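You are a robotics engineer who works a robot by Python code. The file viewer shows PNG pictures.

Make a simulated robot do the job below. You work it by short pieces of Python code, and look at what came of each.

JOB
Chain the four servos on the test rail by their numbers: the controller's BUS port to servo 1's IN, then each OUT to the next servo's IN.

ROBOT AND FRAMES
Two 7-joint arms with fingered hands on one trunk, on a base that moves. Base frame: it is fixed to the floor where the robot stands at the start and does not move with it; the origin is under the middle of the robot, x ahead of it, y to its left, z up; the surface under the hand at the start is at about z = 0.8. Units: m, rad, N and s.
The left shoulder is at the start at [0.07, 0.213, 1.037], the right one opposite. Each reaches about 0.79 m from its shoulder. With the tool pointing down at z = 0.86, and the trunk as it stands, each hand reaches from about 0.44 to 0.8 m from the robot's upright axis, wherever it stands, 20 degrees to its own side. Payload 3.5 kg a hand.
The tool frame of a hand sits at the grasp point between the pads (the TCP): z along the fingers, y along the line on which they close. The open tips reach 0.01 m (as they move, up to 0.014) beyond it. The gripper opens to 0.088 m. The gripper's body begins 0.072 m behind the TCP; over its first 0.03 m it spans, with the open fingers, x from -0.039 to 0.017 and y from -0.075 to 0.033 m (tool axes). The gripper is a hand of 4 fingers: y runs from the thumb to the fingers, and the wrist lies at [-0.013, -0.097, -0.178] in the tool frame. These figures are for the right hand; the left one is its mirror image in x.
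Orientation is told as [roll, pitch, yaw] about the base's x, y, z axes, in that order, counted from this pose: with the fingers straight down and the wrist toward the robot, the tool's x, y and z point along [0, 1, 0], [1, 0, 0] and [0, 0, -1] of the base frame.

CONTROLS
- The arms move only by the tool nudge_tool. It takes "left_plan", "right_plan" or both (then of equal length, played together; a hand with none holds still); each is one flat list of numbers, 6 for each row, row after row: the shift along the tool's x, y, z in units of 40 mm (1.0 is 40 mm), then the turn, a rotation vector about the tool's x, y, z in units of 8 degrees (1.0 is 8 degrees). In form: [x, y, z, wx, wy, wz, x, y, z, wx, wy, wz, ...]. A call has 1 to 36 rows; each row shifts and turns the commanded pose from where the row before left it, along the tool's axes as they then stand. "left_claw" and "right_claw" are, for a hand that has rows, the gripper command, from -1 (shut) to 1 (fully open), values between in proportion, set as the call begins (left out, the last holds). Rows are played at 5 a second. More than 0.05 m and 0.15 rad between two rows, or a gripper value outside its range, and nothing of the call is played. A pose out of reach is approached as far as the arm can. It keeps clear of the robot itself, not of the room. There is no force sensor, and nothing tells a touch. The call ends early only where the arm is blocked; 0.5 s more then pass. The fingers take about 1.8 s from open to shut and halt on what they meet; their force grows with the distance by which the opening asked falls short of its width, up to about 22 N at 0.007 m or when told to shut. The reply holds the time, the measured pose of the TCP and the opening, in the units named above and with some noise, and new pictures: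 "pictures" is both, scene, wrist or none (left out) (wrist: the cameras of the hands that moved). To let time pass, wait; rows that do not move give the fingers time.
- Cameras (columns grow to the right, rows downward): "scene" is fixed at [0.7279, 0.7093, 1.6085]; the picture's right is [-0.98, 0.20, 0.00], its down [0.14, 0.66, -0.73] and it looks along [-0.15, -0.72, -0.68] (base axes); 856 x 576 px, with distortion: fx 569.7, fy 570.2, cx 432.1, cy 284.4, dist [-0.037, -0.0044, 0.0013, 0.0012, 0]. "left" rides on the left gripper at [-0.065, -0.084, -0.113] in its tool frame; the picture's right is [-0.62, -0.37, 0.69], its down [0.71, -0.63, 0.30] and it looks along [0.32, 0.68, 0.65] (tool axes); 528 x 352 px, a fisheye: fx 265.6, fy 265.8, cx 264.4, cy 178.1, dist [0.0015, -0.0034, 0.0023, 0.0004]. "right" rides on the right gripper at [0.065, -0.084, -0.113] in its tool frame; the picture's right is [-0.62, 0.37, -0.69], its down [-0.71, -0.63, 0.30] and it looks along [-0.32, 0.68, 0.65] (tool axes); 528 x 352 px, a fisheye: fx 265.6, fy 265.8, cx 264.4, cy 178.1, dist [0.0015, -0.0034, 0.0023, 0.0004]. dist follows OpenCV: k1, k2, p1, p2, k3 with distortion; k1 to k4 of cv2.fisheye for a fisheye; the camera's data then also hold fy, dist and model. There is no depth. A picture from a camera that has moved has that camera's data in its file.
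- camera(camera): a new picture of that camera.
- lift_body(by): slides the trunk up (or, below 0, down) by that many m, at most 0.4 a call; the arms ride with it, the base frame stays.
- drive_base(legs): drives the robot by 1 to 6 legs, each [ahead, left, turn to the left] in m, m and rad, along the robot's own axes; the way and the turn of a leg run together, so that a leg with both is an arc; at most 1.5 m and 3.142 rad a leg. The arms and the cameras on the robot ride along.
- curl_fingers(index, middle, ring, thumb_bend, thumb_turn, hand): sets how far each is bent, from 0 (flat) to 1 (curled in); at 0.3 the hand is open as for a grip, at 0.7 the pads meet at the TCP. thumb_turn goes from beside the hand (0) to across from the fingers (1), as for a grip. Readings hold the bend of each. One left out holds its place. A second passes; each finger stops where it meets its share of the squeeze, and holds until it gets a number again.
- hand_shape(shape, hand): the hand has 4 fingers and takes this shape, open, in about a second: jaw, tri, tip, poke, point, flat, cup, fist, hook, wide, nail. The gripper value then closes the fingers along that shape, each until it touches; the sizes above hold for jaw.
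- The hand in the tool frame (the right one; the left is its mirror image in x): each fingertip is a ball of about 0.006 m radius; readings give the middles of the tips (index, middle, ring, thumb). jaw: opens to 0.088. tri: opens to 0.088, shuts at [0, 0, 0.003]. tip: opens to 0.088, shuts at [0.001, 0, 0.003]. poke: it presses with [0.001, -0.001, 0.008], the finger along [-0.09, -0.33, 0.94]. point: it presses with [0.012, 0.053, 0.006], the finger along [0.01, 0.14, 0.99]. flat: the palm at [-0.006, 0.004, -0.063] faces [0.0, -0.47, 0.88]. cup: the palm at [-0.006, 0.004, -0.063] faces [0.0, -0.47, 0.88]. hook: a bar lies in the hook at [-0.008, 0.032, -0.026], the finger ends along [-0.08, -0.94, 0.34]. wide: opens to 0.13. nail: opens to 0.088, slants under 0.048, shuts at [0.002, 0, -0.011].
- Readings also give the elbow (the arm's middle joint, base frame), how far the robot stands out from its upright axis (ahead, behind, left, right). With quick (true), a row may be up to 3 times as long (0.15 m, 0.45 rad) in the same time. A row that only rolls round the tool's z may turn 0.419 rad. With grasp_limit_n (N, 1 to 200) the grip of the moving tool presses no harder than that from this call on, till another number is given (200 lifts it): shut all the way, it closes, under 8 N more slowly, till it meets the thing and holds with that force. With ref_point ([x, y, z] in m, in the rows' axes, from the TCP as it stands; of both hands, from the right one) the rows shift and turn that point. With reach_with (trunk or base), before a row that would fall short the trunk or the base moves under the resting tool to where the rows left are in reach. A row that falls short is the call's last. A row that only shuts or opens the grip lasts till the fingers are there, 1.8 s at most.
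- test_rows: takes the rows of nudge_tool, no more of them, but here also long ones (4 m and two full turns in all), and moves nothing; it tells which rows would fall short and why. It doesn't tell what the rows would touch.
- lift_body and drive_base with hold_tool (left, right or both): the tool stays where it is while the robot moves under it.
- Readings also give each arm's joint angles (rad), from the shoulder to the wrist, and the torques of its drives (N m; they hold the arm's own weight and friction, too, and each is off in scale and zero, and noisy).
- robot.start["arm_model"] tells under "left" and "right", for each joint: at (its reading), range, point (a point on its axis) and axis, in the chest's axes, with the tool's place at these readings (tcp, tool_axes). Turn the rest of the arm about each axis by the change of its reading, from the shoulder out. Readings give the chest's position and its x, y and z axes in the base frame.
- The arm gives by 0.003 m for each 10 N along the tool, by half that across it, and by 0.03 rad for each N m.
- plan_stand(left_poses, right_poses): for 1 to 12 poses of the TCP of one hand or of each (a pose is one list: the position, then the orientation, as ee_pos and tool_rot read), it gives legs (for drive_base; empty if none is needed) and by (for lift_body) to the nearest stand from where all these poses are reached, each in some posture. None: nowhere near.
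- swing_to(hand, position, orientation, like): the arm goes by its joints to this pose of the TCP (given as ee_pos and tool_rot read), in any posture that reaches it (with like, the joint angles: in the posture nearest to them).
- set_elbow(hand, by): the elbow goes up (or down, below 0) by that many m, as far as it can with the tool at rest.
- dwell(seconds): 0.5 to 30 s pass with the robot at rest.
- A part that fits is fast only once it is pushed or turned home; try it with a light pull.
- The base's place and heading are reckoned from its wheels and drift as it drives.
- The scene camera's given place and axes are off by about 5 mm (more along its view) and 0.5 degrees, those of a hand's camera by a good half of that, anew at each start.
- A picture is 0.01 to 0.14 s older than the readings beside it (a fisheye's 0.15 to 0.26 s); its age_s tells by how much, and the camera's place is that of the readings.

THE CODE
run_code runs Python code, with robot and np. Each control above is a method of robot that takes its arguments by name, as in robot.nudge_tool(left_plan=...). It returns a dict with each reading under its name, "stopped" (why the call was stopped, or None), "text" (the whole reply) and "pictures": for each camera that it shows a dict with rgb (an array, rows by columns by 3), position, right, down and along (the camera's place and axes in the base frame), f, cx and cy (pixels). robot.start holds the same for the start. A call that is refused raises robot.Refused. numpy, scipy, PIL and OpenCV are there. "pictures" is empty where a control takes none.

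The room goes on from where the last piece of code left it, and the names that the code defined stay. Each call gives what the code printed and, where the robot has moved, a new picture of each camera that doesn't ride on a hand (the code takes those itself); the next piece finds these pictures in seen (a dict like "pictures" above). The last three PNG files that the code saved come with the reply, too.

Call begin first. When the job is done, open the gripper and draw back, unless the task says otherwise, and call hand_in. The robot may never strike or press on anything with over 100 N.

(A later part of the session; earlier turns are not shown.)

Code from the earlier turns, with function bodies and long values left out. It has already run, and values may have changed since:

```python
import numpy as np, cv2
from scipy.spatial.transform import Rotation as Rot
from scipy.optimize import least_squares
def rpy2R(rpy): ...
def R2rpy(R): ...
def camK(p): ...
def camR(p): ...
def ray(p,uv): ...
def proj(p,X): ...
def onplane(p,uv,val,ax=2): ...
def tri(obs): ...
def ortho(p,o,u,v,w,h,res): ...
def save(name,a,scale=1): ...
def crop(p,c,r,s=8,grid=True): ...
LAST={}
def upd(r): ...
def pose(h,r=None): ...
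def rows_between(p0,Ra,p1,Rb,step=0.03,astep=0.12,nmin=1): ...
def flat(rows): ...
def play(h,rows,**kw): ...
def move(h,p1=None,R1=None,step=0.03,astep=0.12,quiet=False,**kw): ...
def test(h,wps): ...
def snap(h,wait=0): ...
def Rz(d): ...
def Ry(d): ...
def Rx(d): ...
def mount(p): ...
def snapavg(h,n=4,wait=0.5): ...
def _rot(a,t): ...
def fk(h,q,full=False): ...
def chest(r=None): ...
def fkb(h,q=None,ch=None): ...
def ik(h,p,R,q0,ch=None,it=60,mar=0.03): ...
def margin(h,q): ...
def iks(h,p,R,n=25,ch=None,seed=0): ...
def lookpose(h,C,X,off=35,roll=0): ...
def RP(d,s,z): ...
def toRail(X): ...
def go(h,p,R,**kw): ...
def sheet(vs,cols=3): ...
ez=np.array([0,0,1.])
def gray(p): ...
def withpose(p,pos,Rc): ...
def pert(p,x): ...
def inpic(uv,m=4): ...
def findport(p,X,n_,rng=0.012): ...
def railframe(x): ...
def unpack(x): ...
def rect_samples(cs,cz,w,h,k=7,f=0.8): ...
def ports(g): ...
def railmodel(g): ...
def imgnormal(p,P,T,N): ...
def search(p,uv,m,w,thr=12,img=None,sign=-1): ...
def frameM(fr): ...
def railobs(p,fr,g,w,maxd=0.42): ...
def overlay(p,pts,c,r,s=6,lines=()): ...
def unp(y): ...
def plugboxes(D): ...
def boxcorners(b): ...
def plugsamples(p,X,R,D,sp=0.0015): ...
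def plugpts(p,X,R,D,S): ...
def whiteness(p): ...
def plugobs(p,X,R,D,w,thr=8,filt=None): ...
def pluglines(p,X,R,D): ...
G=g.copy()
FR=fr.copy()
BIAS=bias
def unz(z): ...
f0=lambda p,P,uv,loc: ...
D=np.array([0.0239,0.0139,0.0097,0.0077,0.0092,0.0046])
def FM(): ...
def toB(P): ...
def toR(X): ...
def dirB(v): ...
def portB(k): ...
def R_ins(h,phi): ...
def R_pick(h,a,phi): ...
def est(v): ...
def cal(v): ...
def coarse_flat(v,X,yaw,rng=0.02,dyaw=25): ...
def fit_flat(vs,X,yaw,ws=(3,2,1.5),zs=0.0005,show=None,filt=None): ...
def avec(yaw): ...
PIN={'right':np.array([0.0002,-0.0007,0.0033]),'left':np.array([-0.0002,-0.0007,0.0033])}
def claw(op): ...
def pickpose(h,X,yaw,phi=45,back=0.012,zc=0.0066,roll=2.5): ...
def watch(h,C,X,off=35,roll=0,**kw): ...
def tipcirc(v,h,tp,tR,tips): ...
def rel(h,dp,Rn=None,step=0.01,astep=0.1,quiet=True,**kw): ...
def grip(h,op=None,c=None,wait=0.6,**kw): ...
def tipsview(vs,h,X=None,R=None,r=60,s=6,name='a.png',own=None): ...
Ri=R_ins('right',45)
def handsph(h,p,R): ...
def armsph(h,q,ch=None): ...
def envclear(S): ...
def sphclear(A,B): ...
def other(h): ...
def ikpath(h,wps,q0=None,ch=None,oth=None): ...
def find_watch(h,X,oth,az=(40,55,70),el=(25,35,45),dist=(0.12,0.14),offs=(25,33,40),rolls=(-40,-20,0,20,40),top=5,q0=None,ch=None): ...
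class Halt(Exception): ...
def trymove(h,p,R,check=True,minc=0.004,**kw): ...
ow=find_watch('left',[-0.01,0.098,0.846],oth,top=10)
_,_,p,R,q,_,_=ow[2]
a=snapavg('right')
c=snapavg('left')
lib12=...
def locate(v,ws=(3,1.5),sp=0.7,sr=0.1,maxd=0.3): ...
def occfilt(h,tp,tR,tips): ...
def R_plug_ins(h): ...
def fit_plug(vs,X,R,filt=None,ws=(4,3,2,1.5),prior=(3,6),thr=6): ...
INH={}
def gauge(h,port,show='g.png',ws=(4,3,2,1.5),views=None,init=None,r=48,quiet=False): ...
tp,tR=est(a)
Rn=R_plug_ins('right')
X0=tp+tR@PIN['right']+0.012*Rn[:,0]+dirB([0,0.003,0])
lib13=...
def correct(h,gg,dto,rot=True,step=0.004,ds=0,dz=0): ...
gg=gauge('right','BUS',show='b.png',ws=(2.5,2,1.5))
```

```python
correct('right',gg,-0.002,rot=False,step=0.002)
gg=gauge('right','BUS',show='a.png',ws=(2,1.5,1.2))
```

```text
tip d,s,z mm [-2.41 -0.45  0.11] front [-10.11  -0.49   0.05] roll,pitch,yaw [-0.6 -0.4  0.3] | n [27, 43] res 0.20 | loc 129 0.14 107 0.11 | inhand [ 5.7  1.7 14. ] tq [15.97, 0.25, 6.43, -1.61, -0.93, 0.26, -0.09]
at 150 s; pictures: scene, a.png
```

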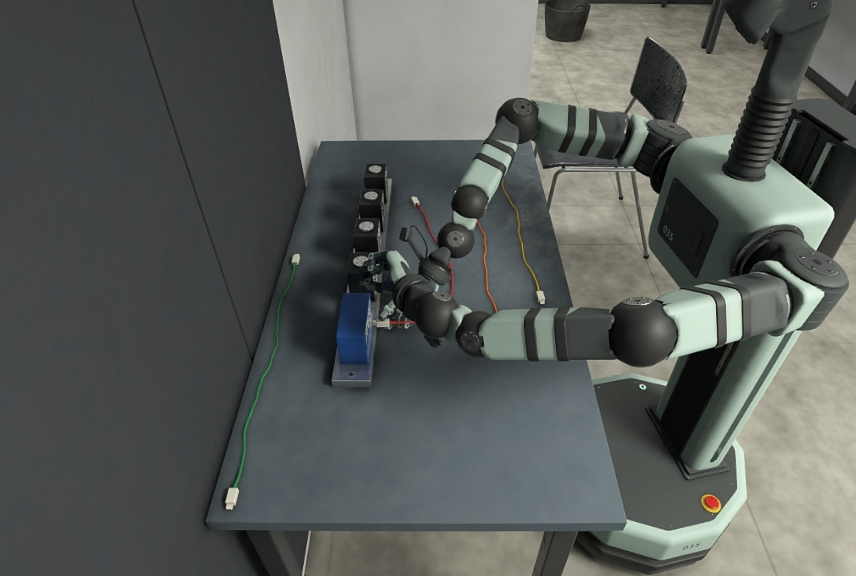

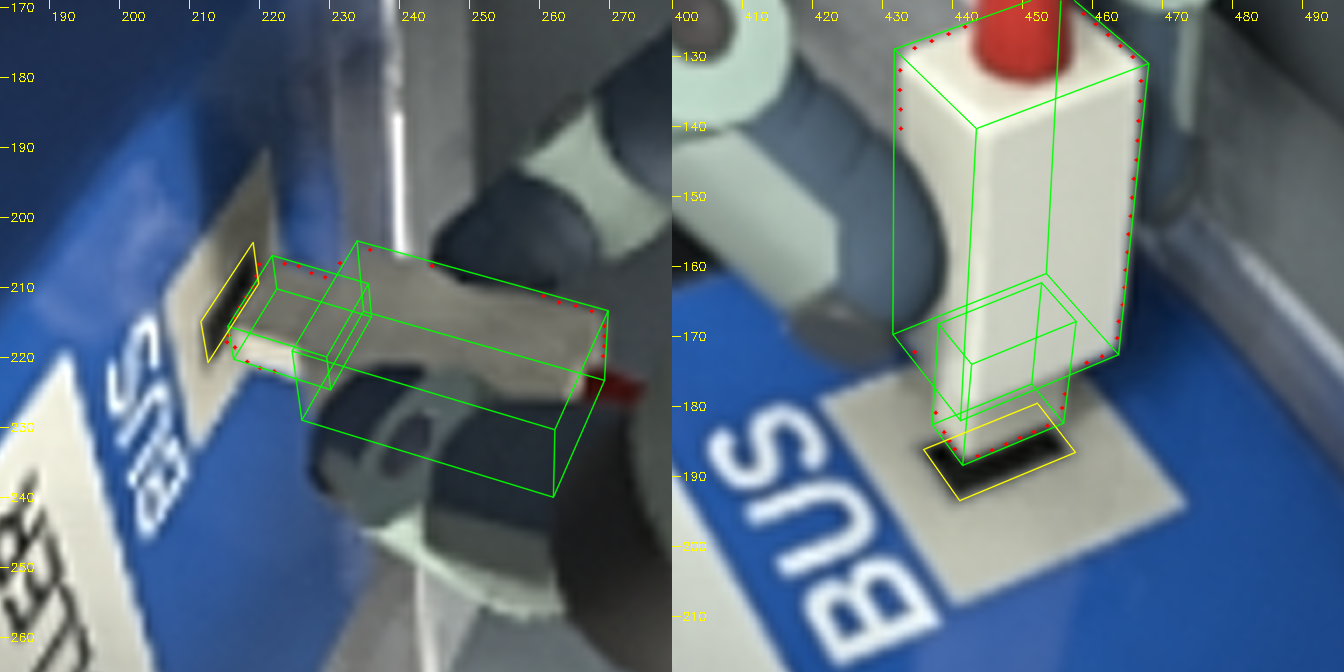

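```python
lib12=lib12.replace("return (dist>S[:,3]+0.0004).all(1)&inpic(uv,5)","return (dist>S[:,3]+0.0004).all(1)&inpic(uv,5)&(toR(P)[:,0]<-0.0015)");open('lib12.py','w').write(lib12);_I=INH;exec(lib12);INH=_I
rel('right',dirB([0.005,0.0003,0]),step=0.001)
gg=gauge('right','BUS',show='a.png',ws=(2.5,1.5,1.2))
```

```text
tip d,s,z mm [ 0.85 -0.02  0.07] front [-6.84  0.22 -0.22] roll,pitch,yaw [-2.  -2.2 -1.8] | n [15, 32] res 0.14 | loc 120 0.11 101 0.13 | inhand [ 5.9  2.1 13.4] tq [16.44, 0.49, 6.49, -2.77, -1.06, 0.61, -0.06]
at 152 s; pictures: scene, a.png
```

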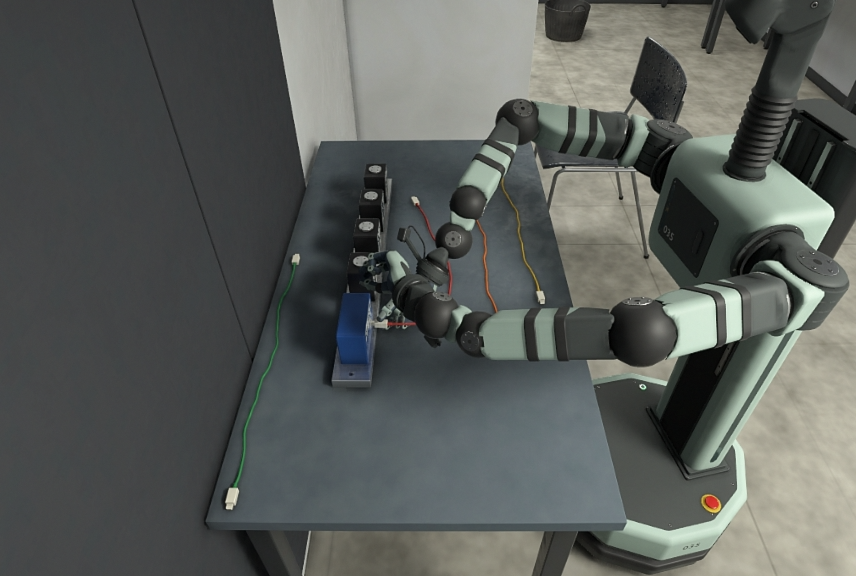

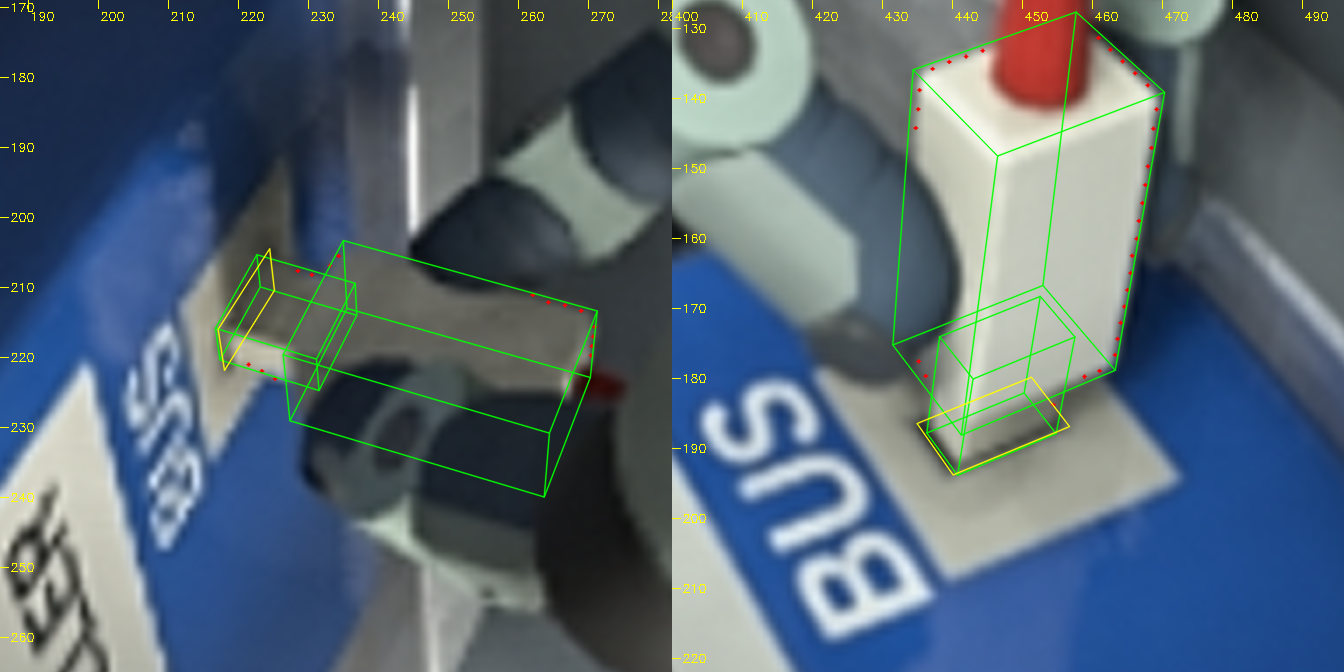

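```python
lib14=r'''
def force(h,t0,t1=None):
    """force of the hand on the world (rail axes) from the change of the drive torques"""
    t1=np.array(LAST[h+'_joint torques'] if t1 is None else t1); c,C=chest()
    p,R,pts,ax=fk(h,LAST[h+'_joint angles'],True); p=p+R@np.array([0,0,0.008])
    J=np.cross(ax,p-pts)@C.T@FM()[1]; w=1/np.array([.5,.4,.3,.25,.06,.04,.03])
    return np.linalg.lstsq(J*w[:,None],(t1-np.array(t0))*w,rcond=None)[0].round(1)
'''
open('lib14.py','w').write(lib14); exec(lib14)
T0=[15.97, 0.25, 6.43, -1.61, -0.93, 0.26, -0.09]
print(force('right',T0))
a,c=gg['views']
save('a.png',np.hstack([crop(a,(228,212),22,16),crop(c,(447,184),22,16)]))
```

```text
[ 3.6  1.3 -0.7]
at 152 s; pictures: a.png
```

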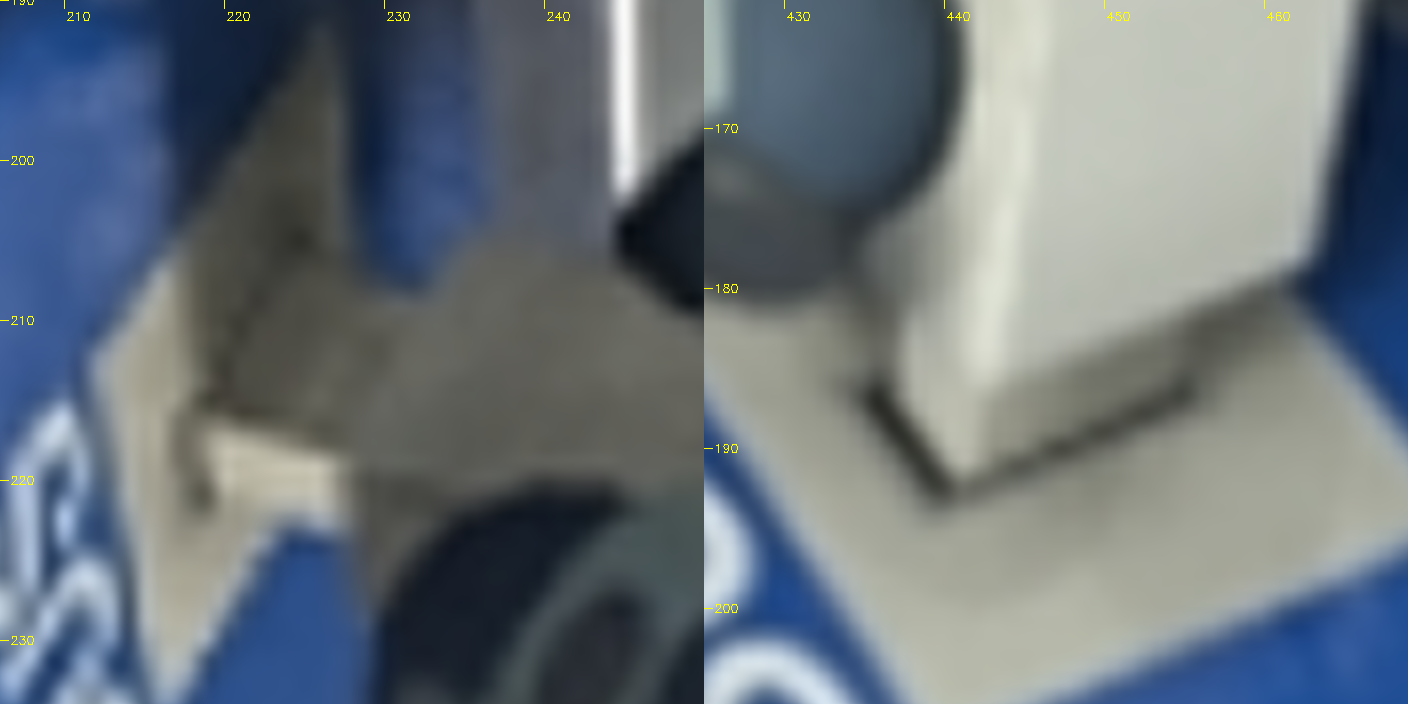

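```python
def push(h,port,gg,dd,T0,gain=0.8,show='a.png'):
    M=FM()[1]; mid=(gg['X']-0.012*gg['R'][:,0]-portB(port))@M
    corr=-gain*np.clip(mid[1:]-0*gg['tip'][1:],-0.001,0.001)
    rel(h,dirB([dd,corr[0],corr[1]]),step=0.001)
    g2=gauge(h,port,show=show,ws=(2.5,1.5,1.2)); print('   force',force(h,T0),'open',LAST[h+'_opening']); return g2
gg=push('right','BUS',gg,0.0015,T0)
gg=push('right','BUS',gg,0.0015,T0,show='b.png')
```

```text
tip d,s,z mm [ 0.9  -0.03  0.11] front [-6.79  0.22 -0.24] roll,pitch,yaw [-2.3 -2.6 -2. ] | n [18, 32] res 0.16 | loc 124 0.10 94 0.11 | inhand [ 5.4  2.2 13.1] tq [16.57, 0.74, 6.56, -3.34, -1.16, 0.75, -0.06]
   force [ 5.4  2.1 -1.1] open 0.0124
tip d,s,z mm [1.52 0.09 0.49] front [-6.15  0.39 -0.02] roll,pitch,yaw [-2.8 -3.8 -2.3] | n [16, 29] res 0.17 | loc 119 0.11 99 0.16 | inhand [ 5.1  2.  13. ] tq [17.02, 1.06, 6.67, -3.78, -1.26, 0.94, -0.07]
   force [ 6.3  2.2 -0.6] open 0.0123
at 154 s; pictures: scene, a.png, b.png
```

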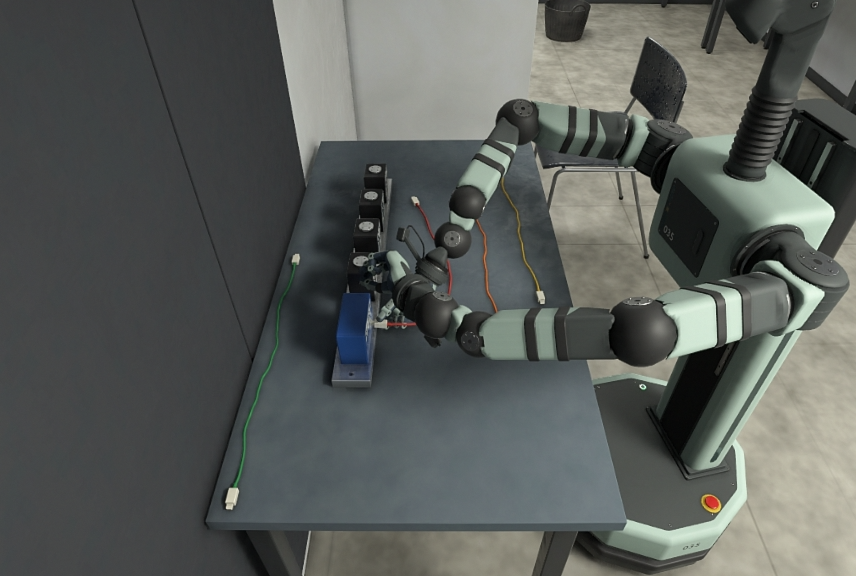

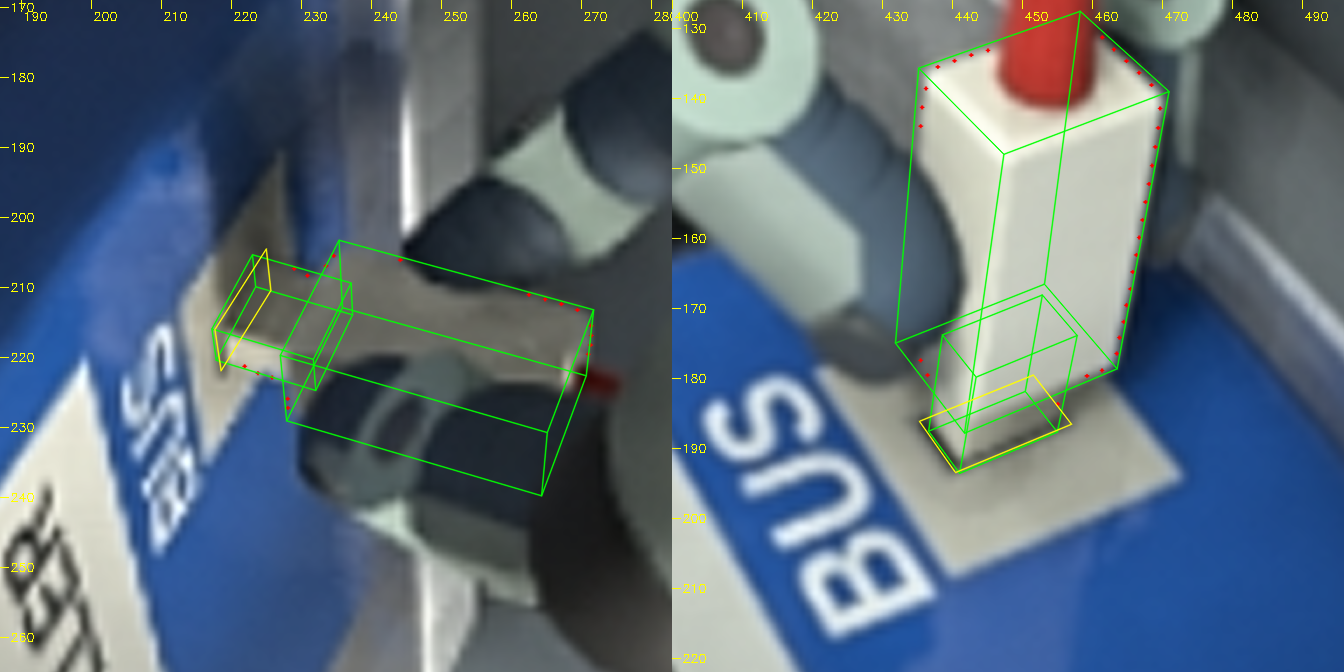

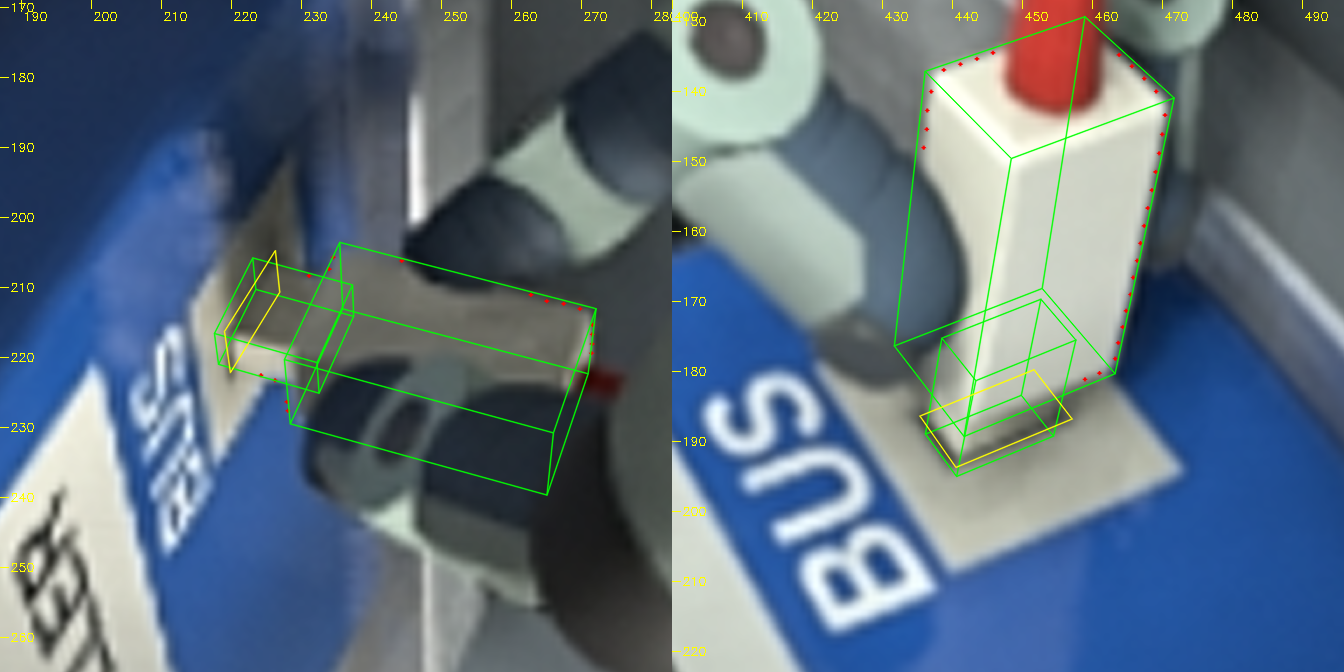

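```python
lib15=r'''
def push(h,port,gg,dd,T0,gain=0.7,show='a.png',lat=(0,0)):
    M=FM()[1]; Q=Rot.from_rotvec(-gain*np.radians(M@np.clip(gg['rv'],-4,4))).as_matrix()
    tipB=gg['X']+gg['R'][:,0]*D[3]; newp=tipB+Q@(gg['tp']-tipB)+dirB([dd,lat[0],lat[1]])
    rel(h,newp-gg['tp'],Q@pose(h)[1],step=0.001,astep=0.012)
    g2=gauge(h,port,show=show,ws=(2.5,1.5,1.2)); print('   force',force(h,T0),'open',LAST[h+'_opening']); return g2
'''
open('lib15.py','w').write(lib15); exec(lib15)
gg=push('right','BUS',gg,0.001,T0,lat=(-0.0004,0.0003))
gg=push('right','BUS',gg,0.0015,T0,show='b.png')
```

```text
tip d,s,z mm [ 2.54 -0.66  0.08] front [-5.16 -0.93  0.  ] roll,pitch,yaw [-0.2 -0.6  2.1] | n [11, 31] res 0.16 | loc 124 0.16 111 0.14 | inhand [ 4.4  2.5 12.9] tq [18.13, 1.58, 7.09, -4.52, -1.5, 1.22, -0.04]
   force [6.6 1.5 1. ] open 0.0122
tip d,s,z mm [ 2.74 -0.51  0.23] front [-4.95 -0.79  0.26] roll,pitch,yaw [0.2 0.2 2.1] | n [10, 32] res 0.14 | loc 125 0.13 110 0.13 | inhand [ 3.9  2.7 13.1] tq [18.23, 1.4, 7.19, -4.74, -1.55, 1.32, -0.04]
   force [7.7 2.1 0.6] open 0.0119
at 157 s; pictures: scene, a.png, b.png
```

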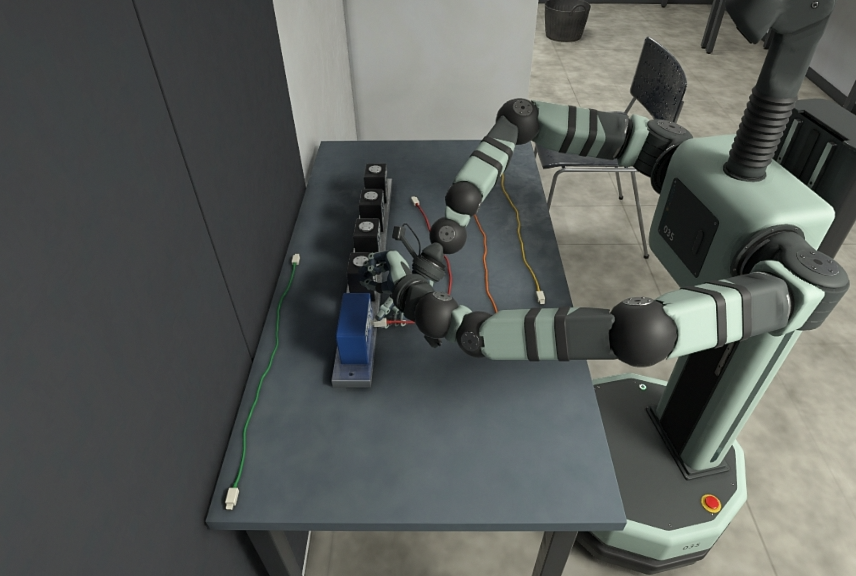

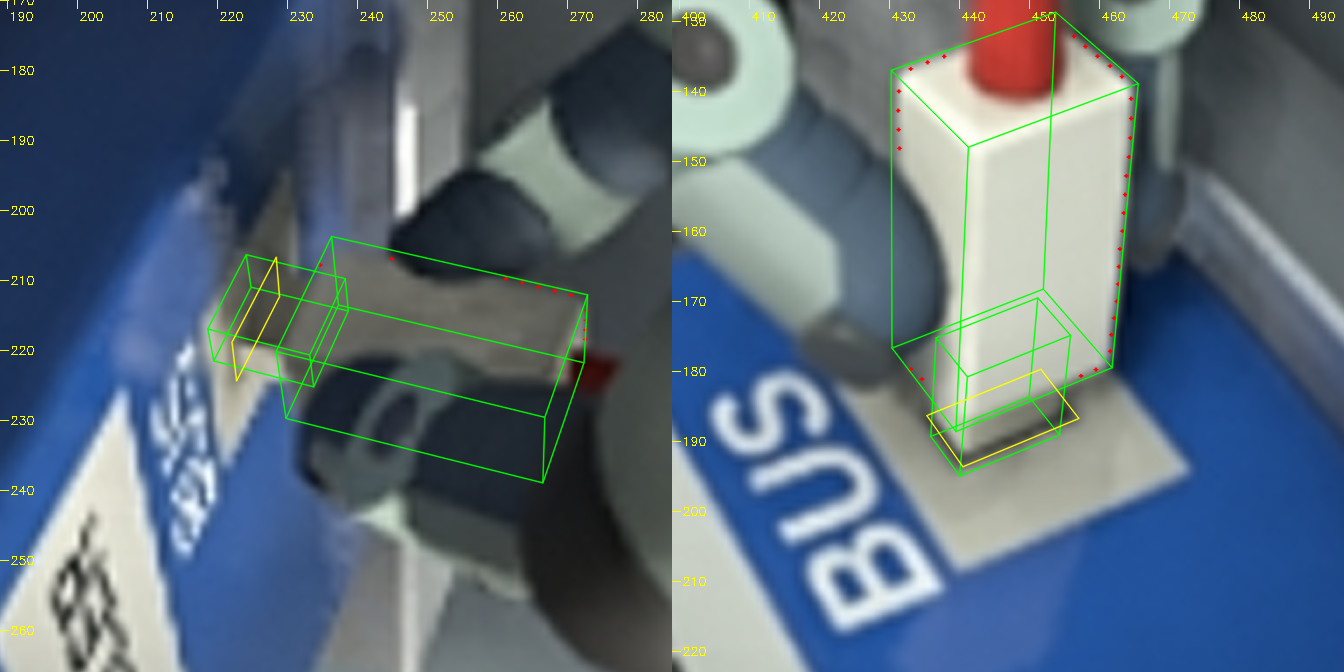

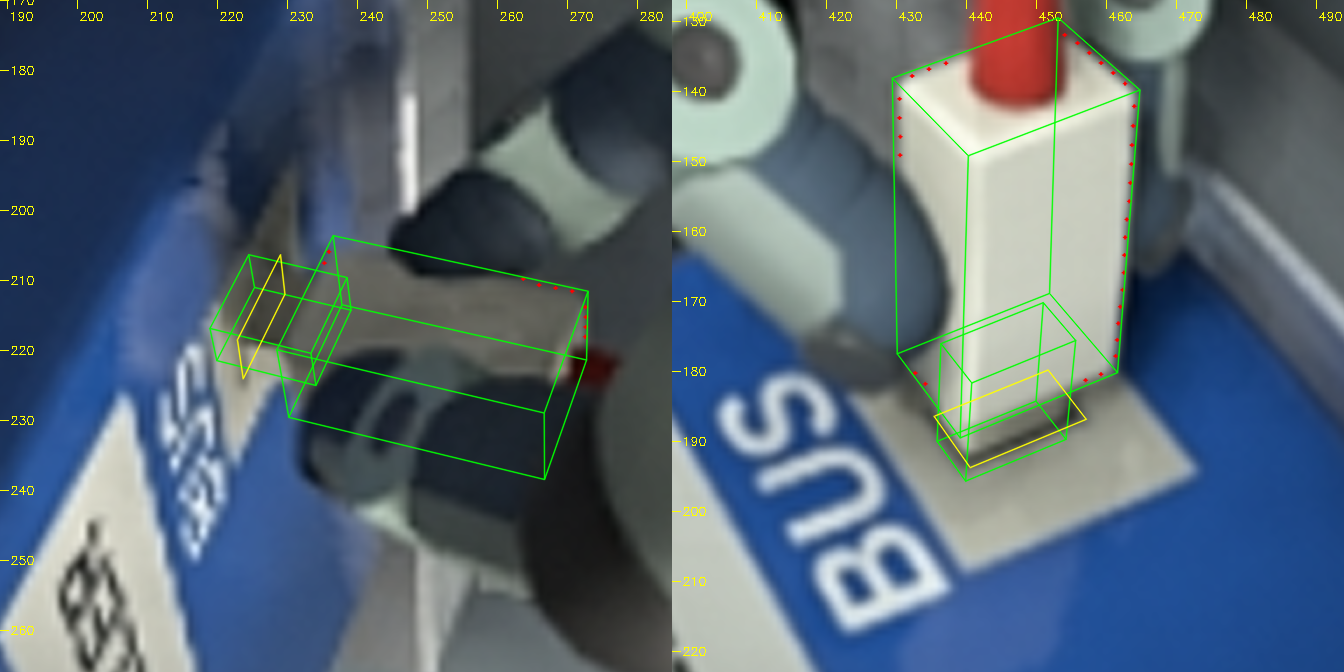

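```python
gg=push('right','BUS',gg,0.002,T0,gain=0.4)
gg=push('right','BUS',gg,0.002,T0,gain=0.4,show='b.png')
```

```text
tip d,s,z mm [3.46 0.14 0.8 ] front [-4.22  0.33  0.22] roll,pitch,yaw [-2.7 -4.3 -1.5] | n [15, 30] res 0.23 | loc 125 0.14 105 0.14 | inhand [ 3.9  2.  12.8] tq [18.25, 1.77, 7.07, -5.42, -1.64, 1.52, -0.04]
   force [10.2  3.1 -0.1] open 0.0119
tip d,s,z mm [ 3.72 -0.66 -1.03] front [-3.94 -0.4  -1.75] roll,pitch,yaw [-2.5 -5.3 -2.1] | n [13, 8] res 0.19 | loc 57 0.25 104 0.12 | inhand [ 3.5  1.5 11.1] tq [19.52, 2.69, 7.67, -6.54, -2.04, 1.96, -0.03]
   force [11.5  2.7  1.9] open 0.0119
at 160 s; pictures: scene, a.png, b.png
```

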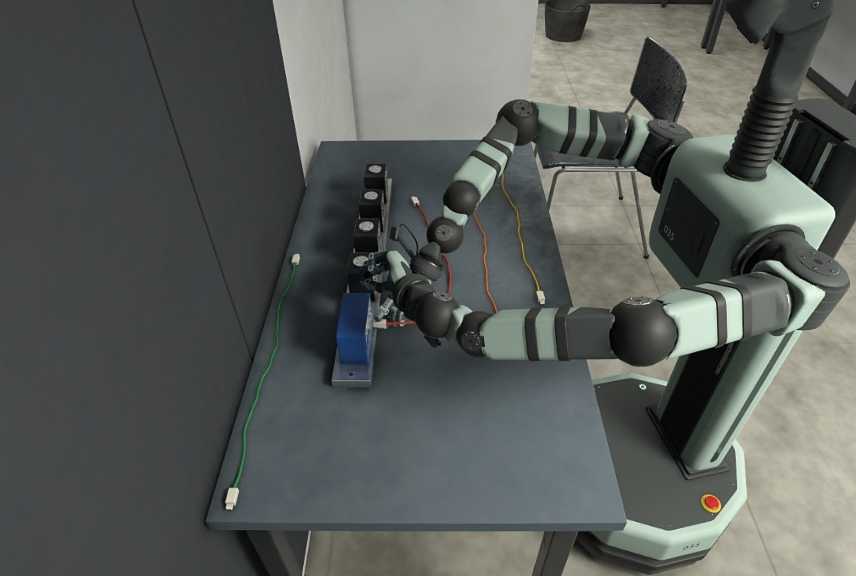

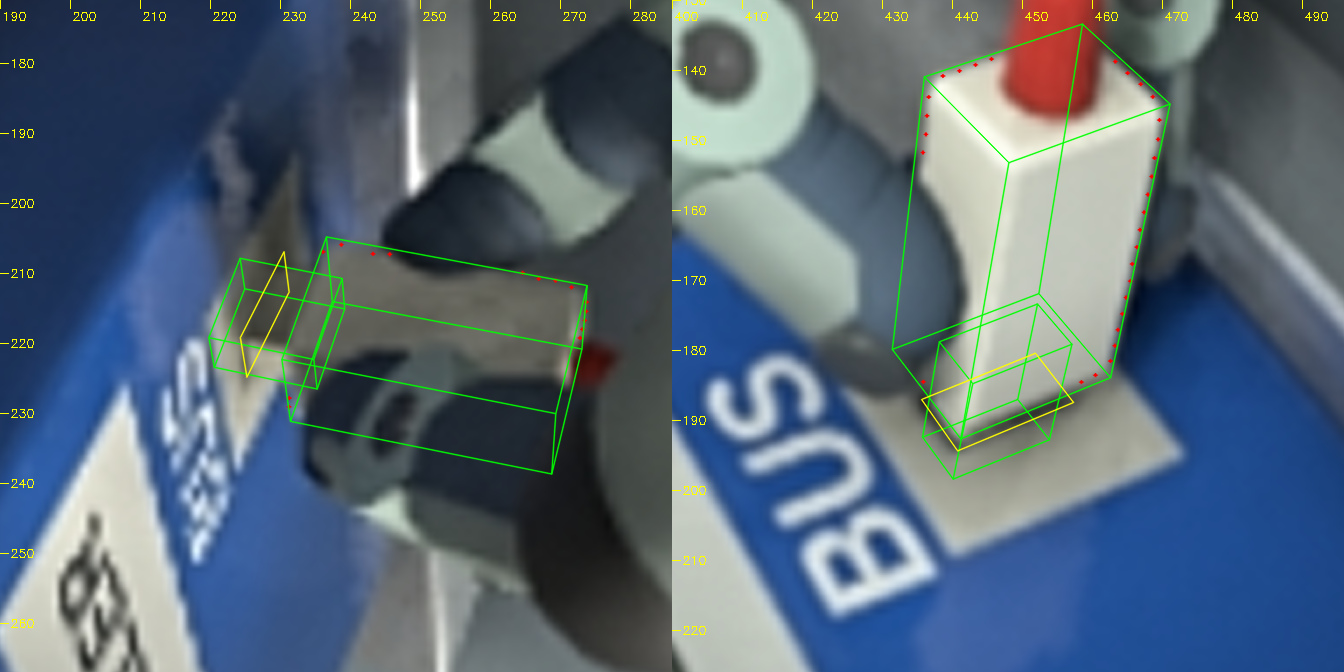

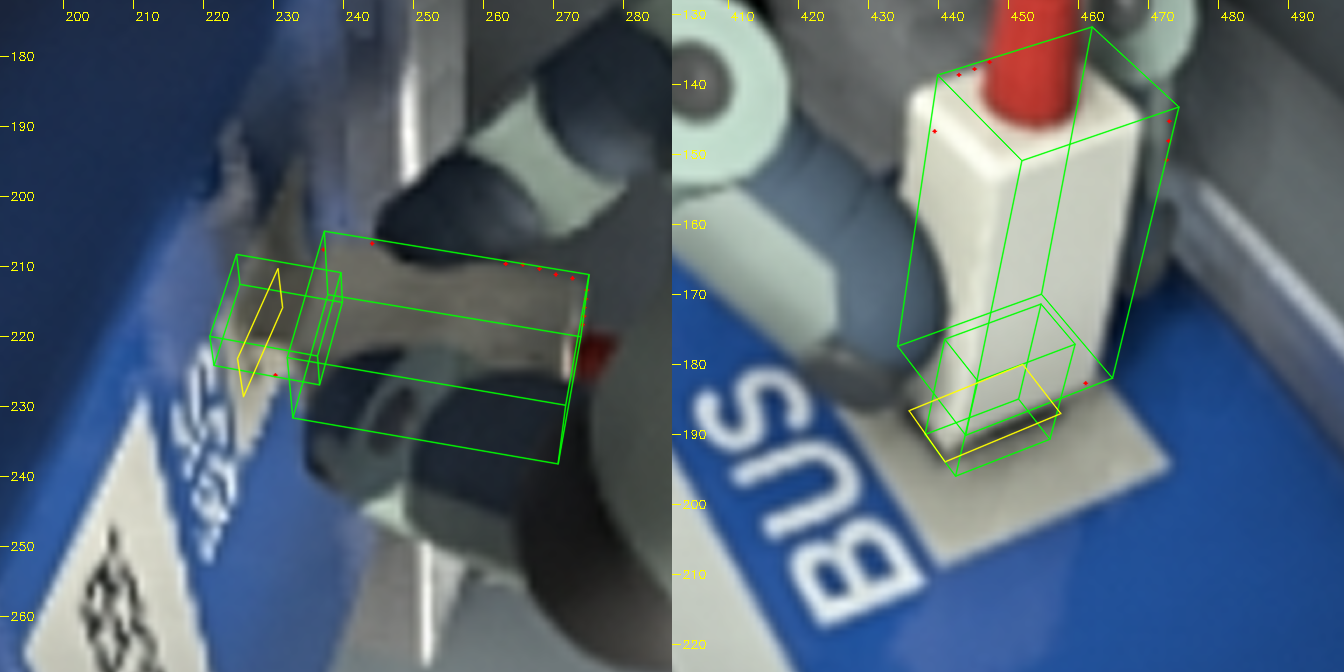

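```python
lib16=r'''
def gauge_in(h,port,prev,show='g.png',ws=(3,2,1.5),views=None,r=48):
    a,c=views or (snapavg(h,3,0.5),snapavg(other(h),4,0))
    cc,xc,nc,rc=locate(c); tp,tR=est(a); M=FM()[1]; P=portB(port); Rt=prev['Rt']
    filt=occfilt(h,tp,tR,a['tips']); best=None
    for d0 in (0,1.2,2.5,4,-1.2):
        z=np.r_[prev['tip'][0]*1e3+d0,0,0,np.array(prev['rv'])*0.6]
        def un(z):
            R=Rot.from_rotvec(M@np.radians(z[3:])).as_matrix()@Rt; dd=z[0]*1e-3
            return P+M@np.r_[0,z[1:3]*1e-3]+R[:,0]*(dd-D[3]),R
        for w in ws:
            S,e,m=plugobs(cc,*un(z),D,w,thr=6,filt=filt)
            if len(S)<8: break
            def res(z):
                r_=(np.sum((proj(cc,plugpts(cc,*un(z),D,S)[0])-e)*m,1)+0.1)/(0.3+0.1*w)
                return np.r_[r_/(1+r_**2)**.38,z[1:3]/0.15,z[3:]/3]
            sol=least_squares(res,z,max_nfev=15); z=sol.x
        else:
            sc_=np.sum(np.abs(sol.fun[:-5])<0.7)-0.5*np.sum(sol.fun[-5:]**2)
            if best is None or sc_>best[0]: best=(sc_,z,e,len(S))
    sc_,z,e,ns=best; X,R=un(z); tip=(X+R[:,0]*D[3]-P)@M
    print('gap mm %.2f'%((P-X)@M[:,0]*1e3),'s,z',z[1:3].round(2),'roll,pitch,yaw',z[3:].round(1),'| n',ns,'score %.0f'%sc_,'| loc',nc,'%.2f'%rc,'| inhand',np.round(tR.T@(X-tp)*1e3,1),'tq',LAST[h+'_joint torques'])
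    if show:
        hq=proj(cc,P+np.array([[0,1,1],[0,1,-1],[0,-1,-1],[0,-1,1],[0,1,1]])*[0,G[10]/2,G[11]/2]@M.T); ca=cal(a)
        save(show,np.hstack([crop(ca,proj(ca,X),r,7),overlay(cc,[(e,(255,0,0))],proj(cc,X-0.006*R[:,0]),r,7,[(pluglines(cc,X,R,D),(0,255,0)),(list(zip(hq[:-1],hq[1:])),(255,255,0))])]))
    return dict(X=X,R=R,tip=tip,rv=z[3:],tp=tp,tR=tR,Rt=Rt,views=(a,c),front=(X-P)@M,gap=(P-X)@M[:,0])
'''
open('lib16.py','w').write(lib16); exec(lib16)
gi=gauge_in('right','BUS',gg,views=gg['views'],show='a.png')
a,c=gg['views']
save('b.png',np.hstack([a['rgb'],c['rgb']]),1.7)
print('tool vs nominal',np.degrees(Rot.from_matrix(a['tR']@Ri.T).as_rotvec())@FM()[1],toR(gi['tp']),toR(a['position']),a['tips'])
```

```text
gap mm 3.91 s,z [-0.09  0.07] roll,pitch,yaw [-2.5 -2.7 -0.8] | n 31 score 27 | loc 104 0.12 | inhand [ 5.3  1.8 11.4] tq [19.52, 2.69, 7.67, -6.54, -2.04, 1.96, -0.03]
tool vs nominal [-0.0647  6.6918 -1.5723] [-0.0155  0.0938  0.8489] [-0.0426 -0.0309  0.9367] [[0.0002, 0.013, 0.0029], [-0.0074, -0.001, -0.0489], [-0.0209, -0.0041, -0.0552], [-0.0024, -0.0073, 0.0]]
at 160 s; pictures: a.png, b.png
```

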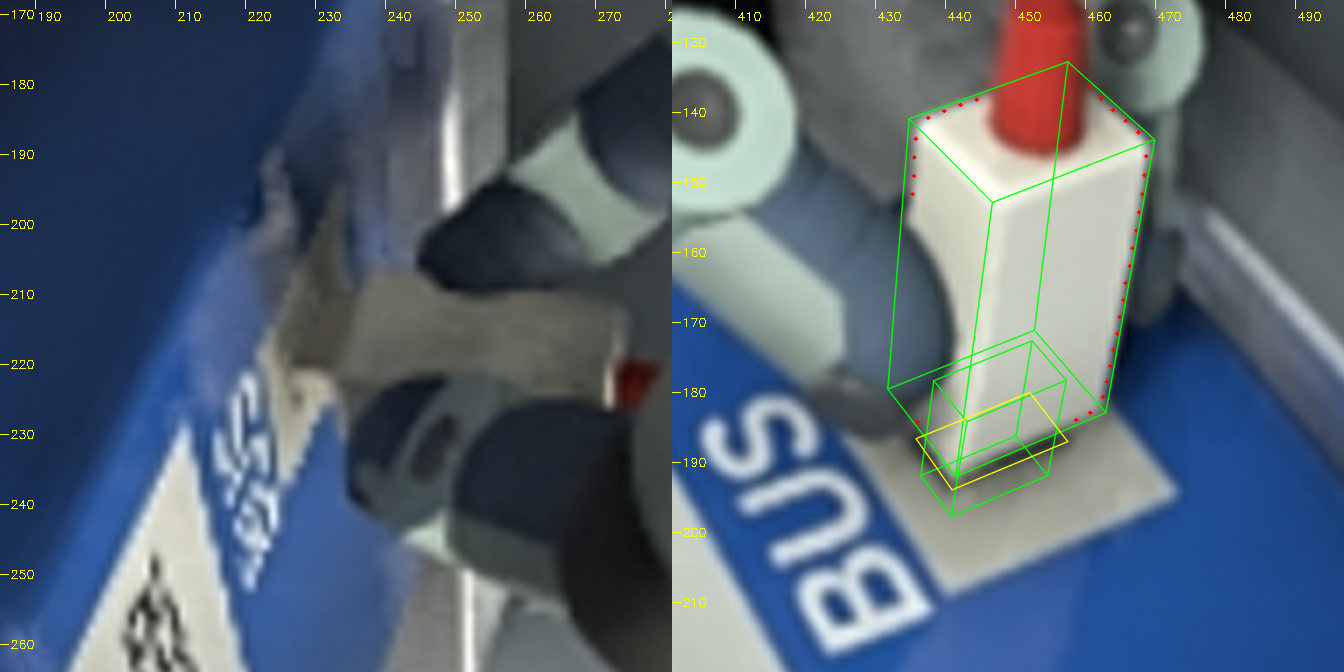

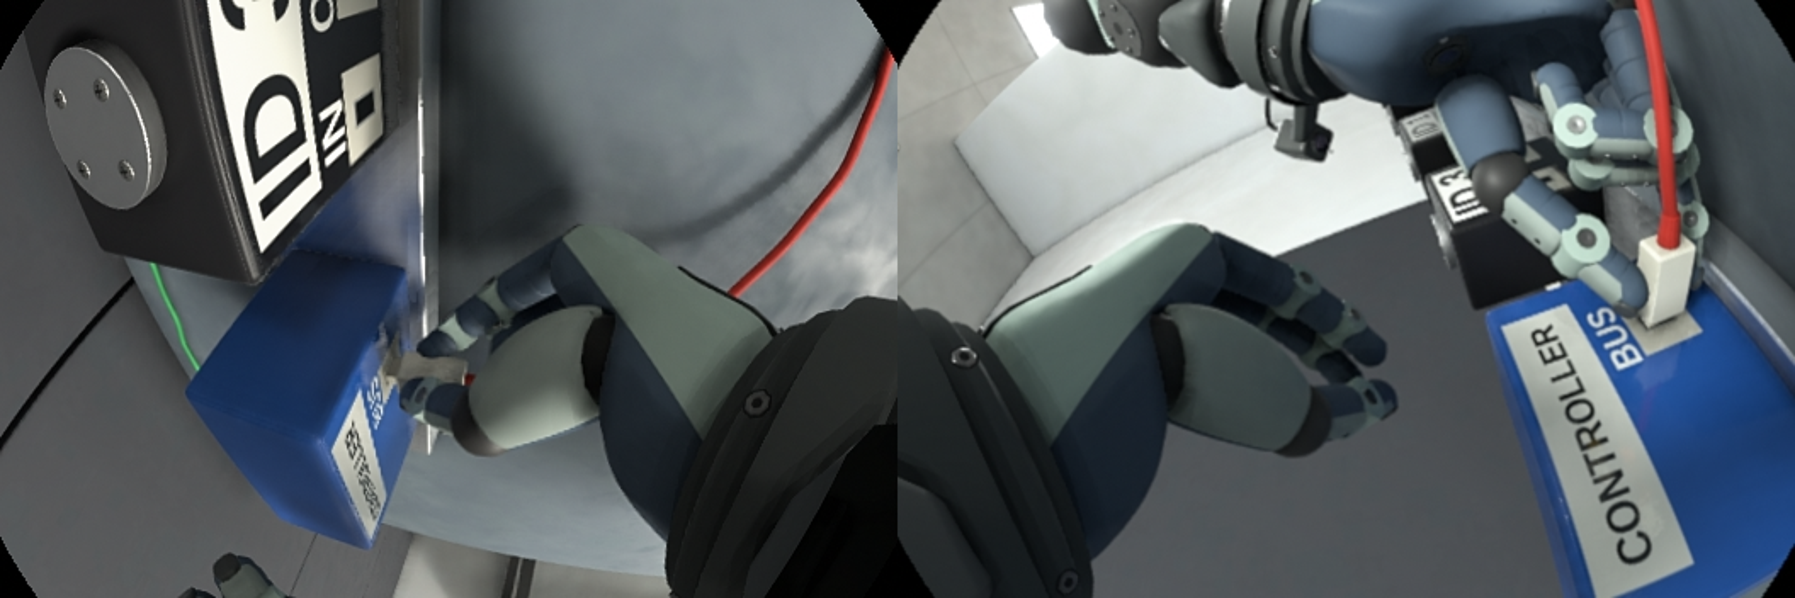

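```python
def push2(h,port,gi,dd,T0,lat=(0,0),show='a.png'):
    rel(h,dirB([dd,lat[0],lat[1]]),step=0.001)
    g2=gauge_in(h,port,gi,show=show); print('   force',force(h,T0),'tips',LAST[h+'_fingertips'][0],LAST[h+'_fingertips'][3]); return g2
gi=push2('right','BUS',gi,0.002,T0,lat=(-0.0003,0.0006))
if gi['gap']>0.001: gi=push2('right','BUS',gi,0.002,T0,lat=(-0.0003,0.0004),show='b.png')
```

```text
gap mm 0.68 s,z [-0.12  0.12] roll,pitch,yaw [-1.4 -2.1  1.3] | n 28 score 23 | loc 95 0.13 | inhand [ 3.7  2.  11.5] tq [19.24, 1.8, 7.54, -5.47, -1.88, 1.57, -0.05]
   force [8.8 2.2 1.8] tips [0.0002, 0.013, 0.0029] [-0.0024, -0.0073, 0.0]
at 161 s; pictures: scene, a.png
```

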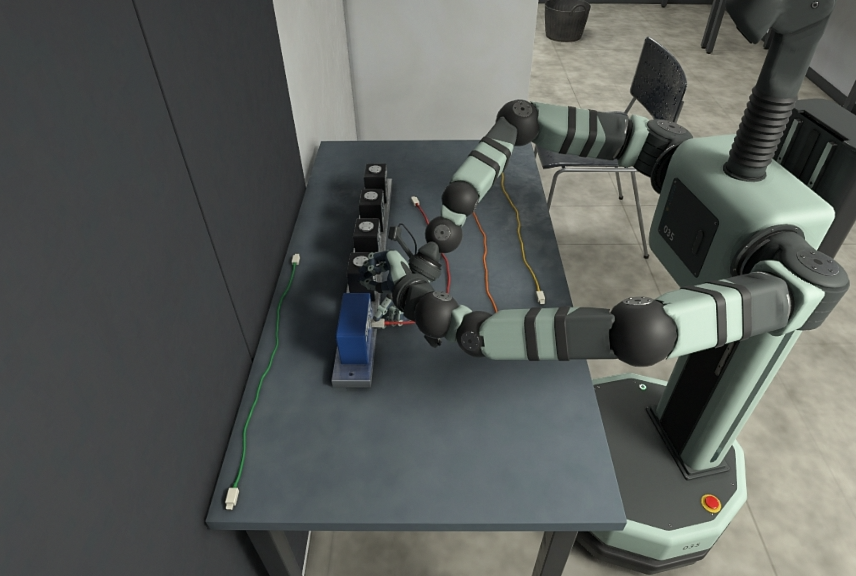

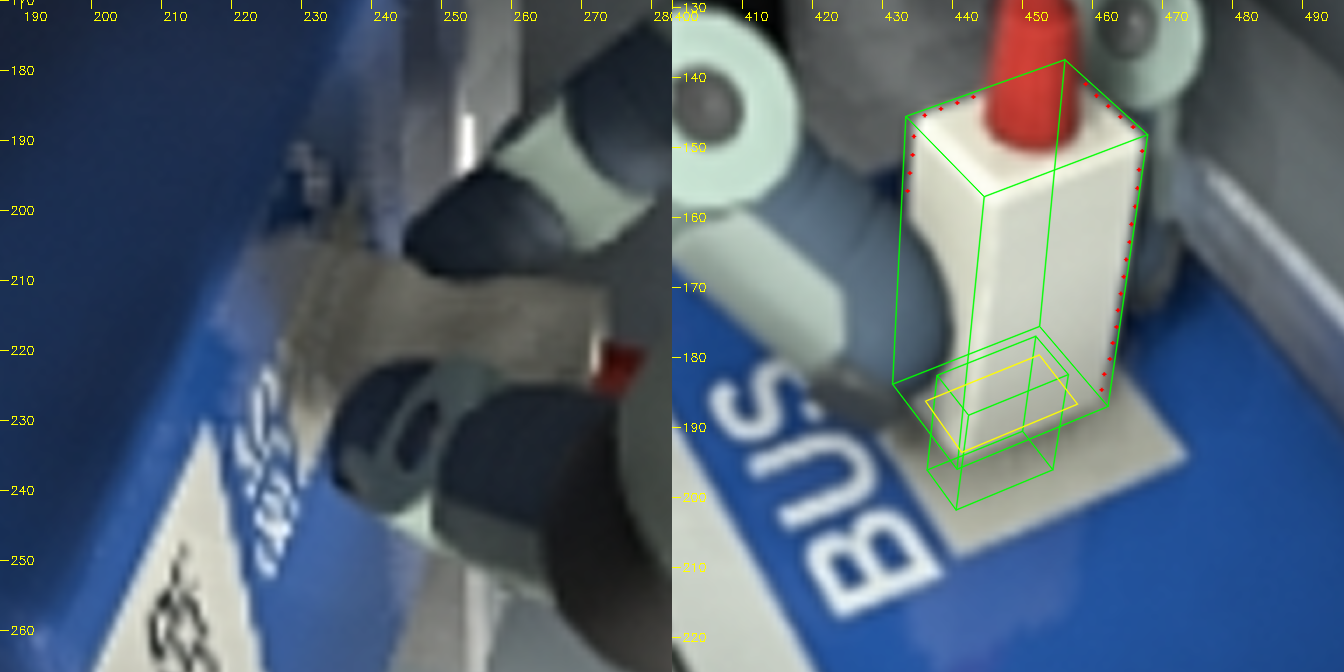

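```python
gi=push2('right','BUS',gi,0.0025,T0,lat=(-0.0003,0.0))
gi=push2('right','BUS',gi,-0.005,T0,lat=(0,-0.0005),show=None)
gi=push2('right','BUS',gi,-0.004,T0,lat=(0,-0.0005),show='b.png')
```

```text
gap mm 0.17 s,z [-0.11  0.11] roll,pitch,yaw [-1.4 -1.9  0.8] | n 27 score 23 | loc 96 0.11 | inhand [ 4.6  1.2 11.4] tq [18.75, 2.04, 7.15, -5.96, -1.78, 1.71, -0.03]
   force [10.8  2.9  0.5] tips [0.0002, 0.013, 0.0029] [-0.0024, -0.0073, 0.0]
gap mm 0.02 s,z [-0.1   0.11] roll,pitch,yaw [-1.  -2.   0.5] | n 27 score 24 | loc 95 0.12 | inhand [ 5.7  1.5 11.9] tq [18.29, 0.82, 7.41, -3.99, -1.71, 1.03, -0.08]
   force [5.7 2.2 1.3] tips [0.0002, 0.013, 0.0029] [-0.002, -0.0072, 0.0014]
gap mm -0.08 s,z [-0.14  0.14] roll,pitch,yaw [ 1.  -0.5  2.5] | n 27 score 23 | loc 97 0.09 | inhand [ 6.4  1.9 13.3] tq [16.75, 0.8, 6.67, -2.08, -1.09, 0.33, -0.1]
   force [-0.4 -0.5  1.2] tips [0.0002, 0.013, 0.0029] [-0.0004, -0.0071, 0.0016]
at 166 s; pictures: scene, a.png, b.png
```

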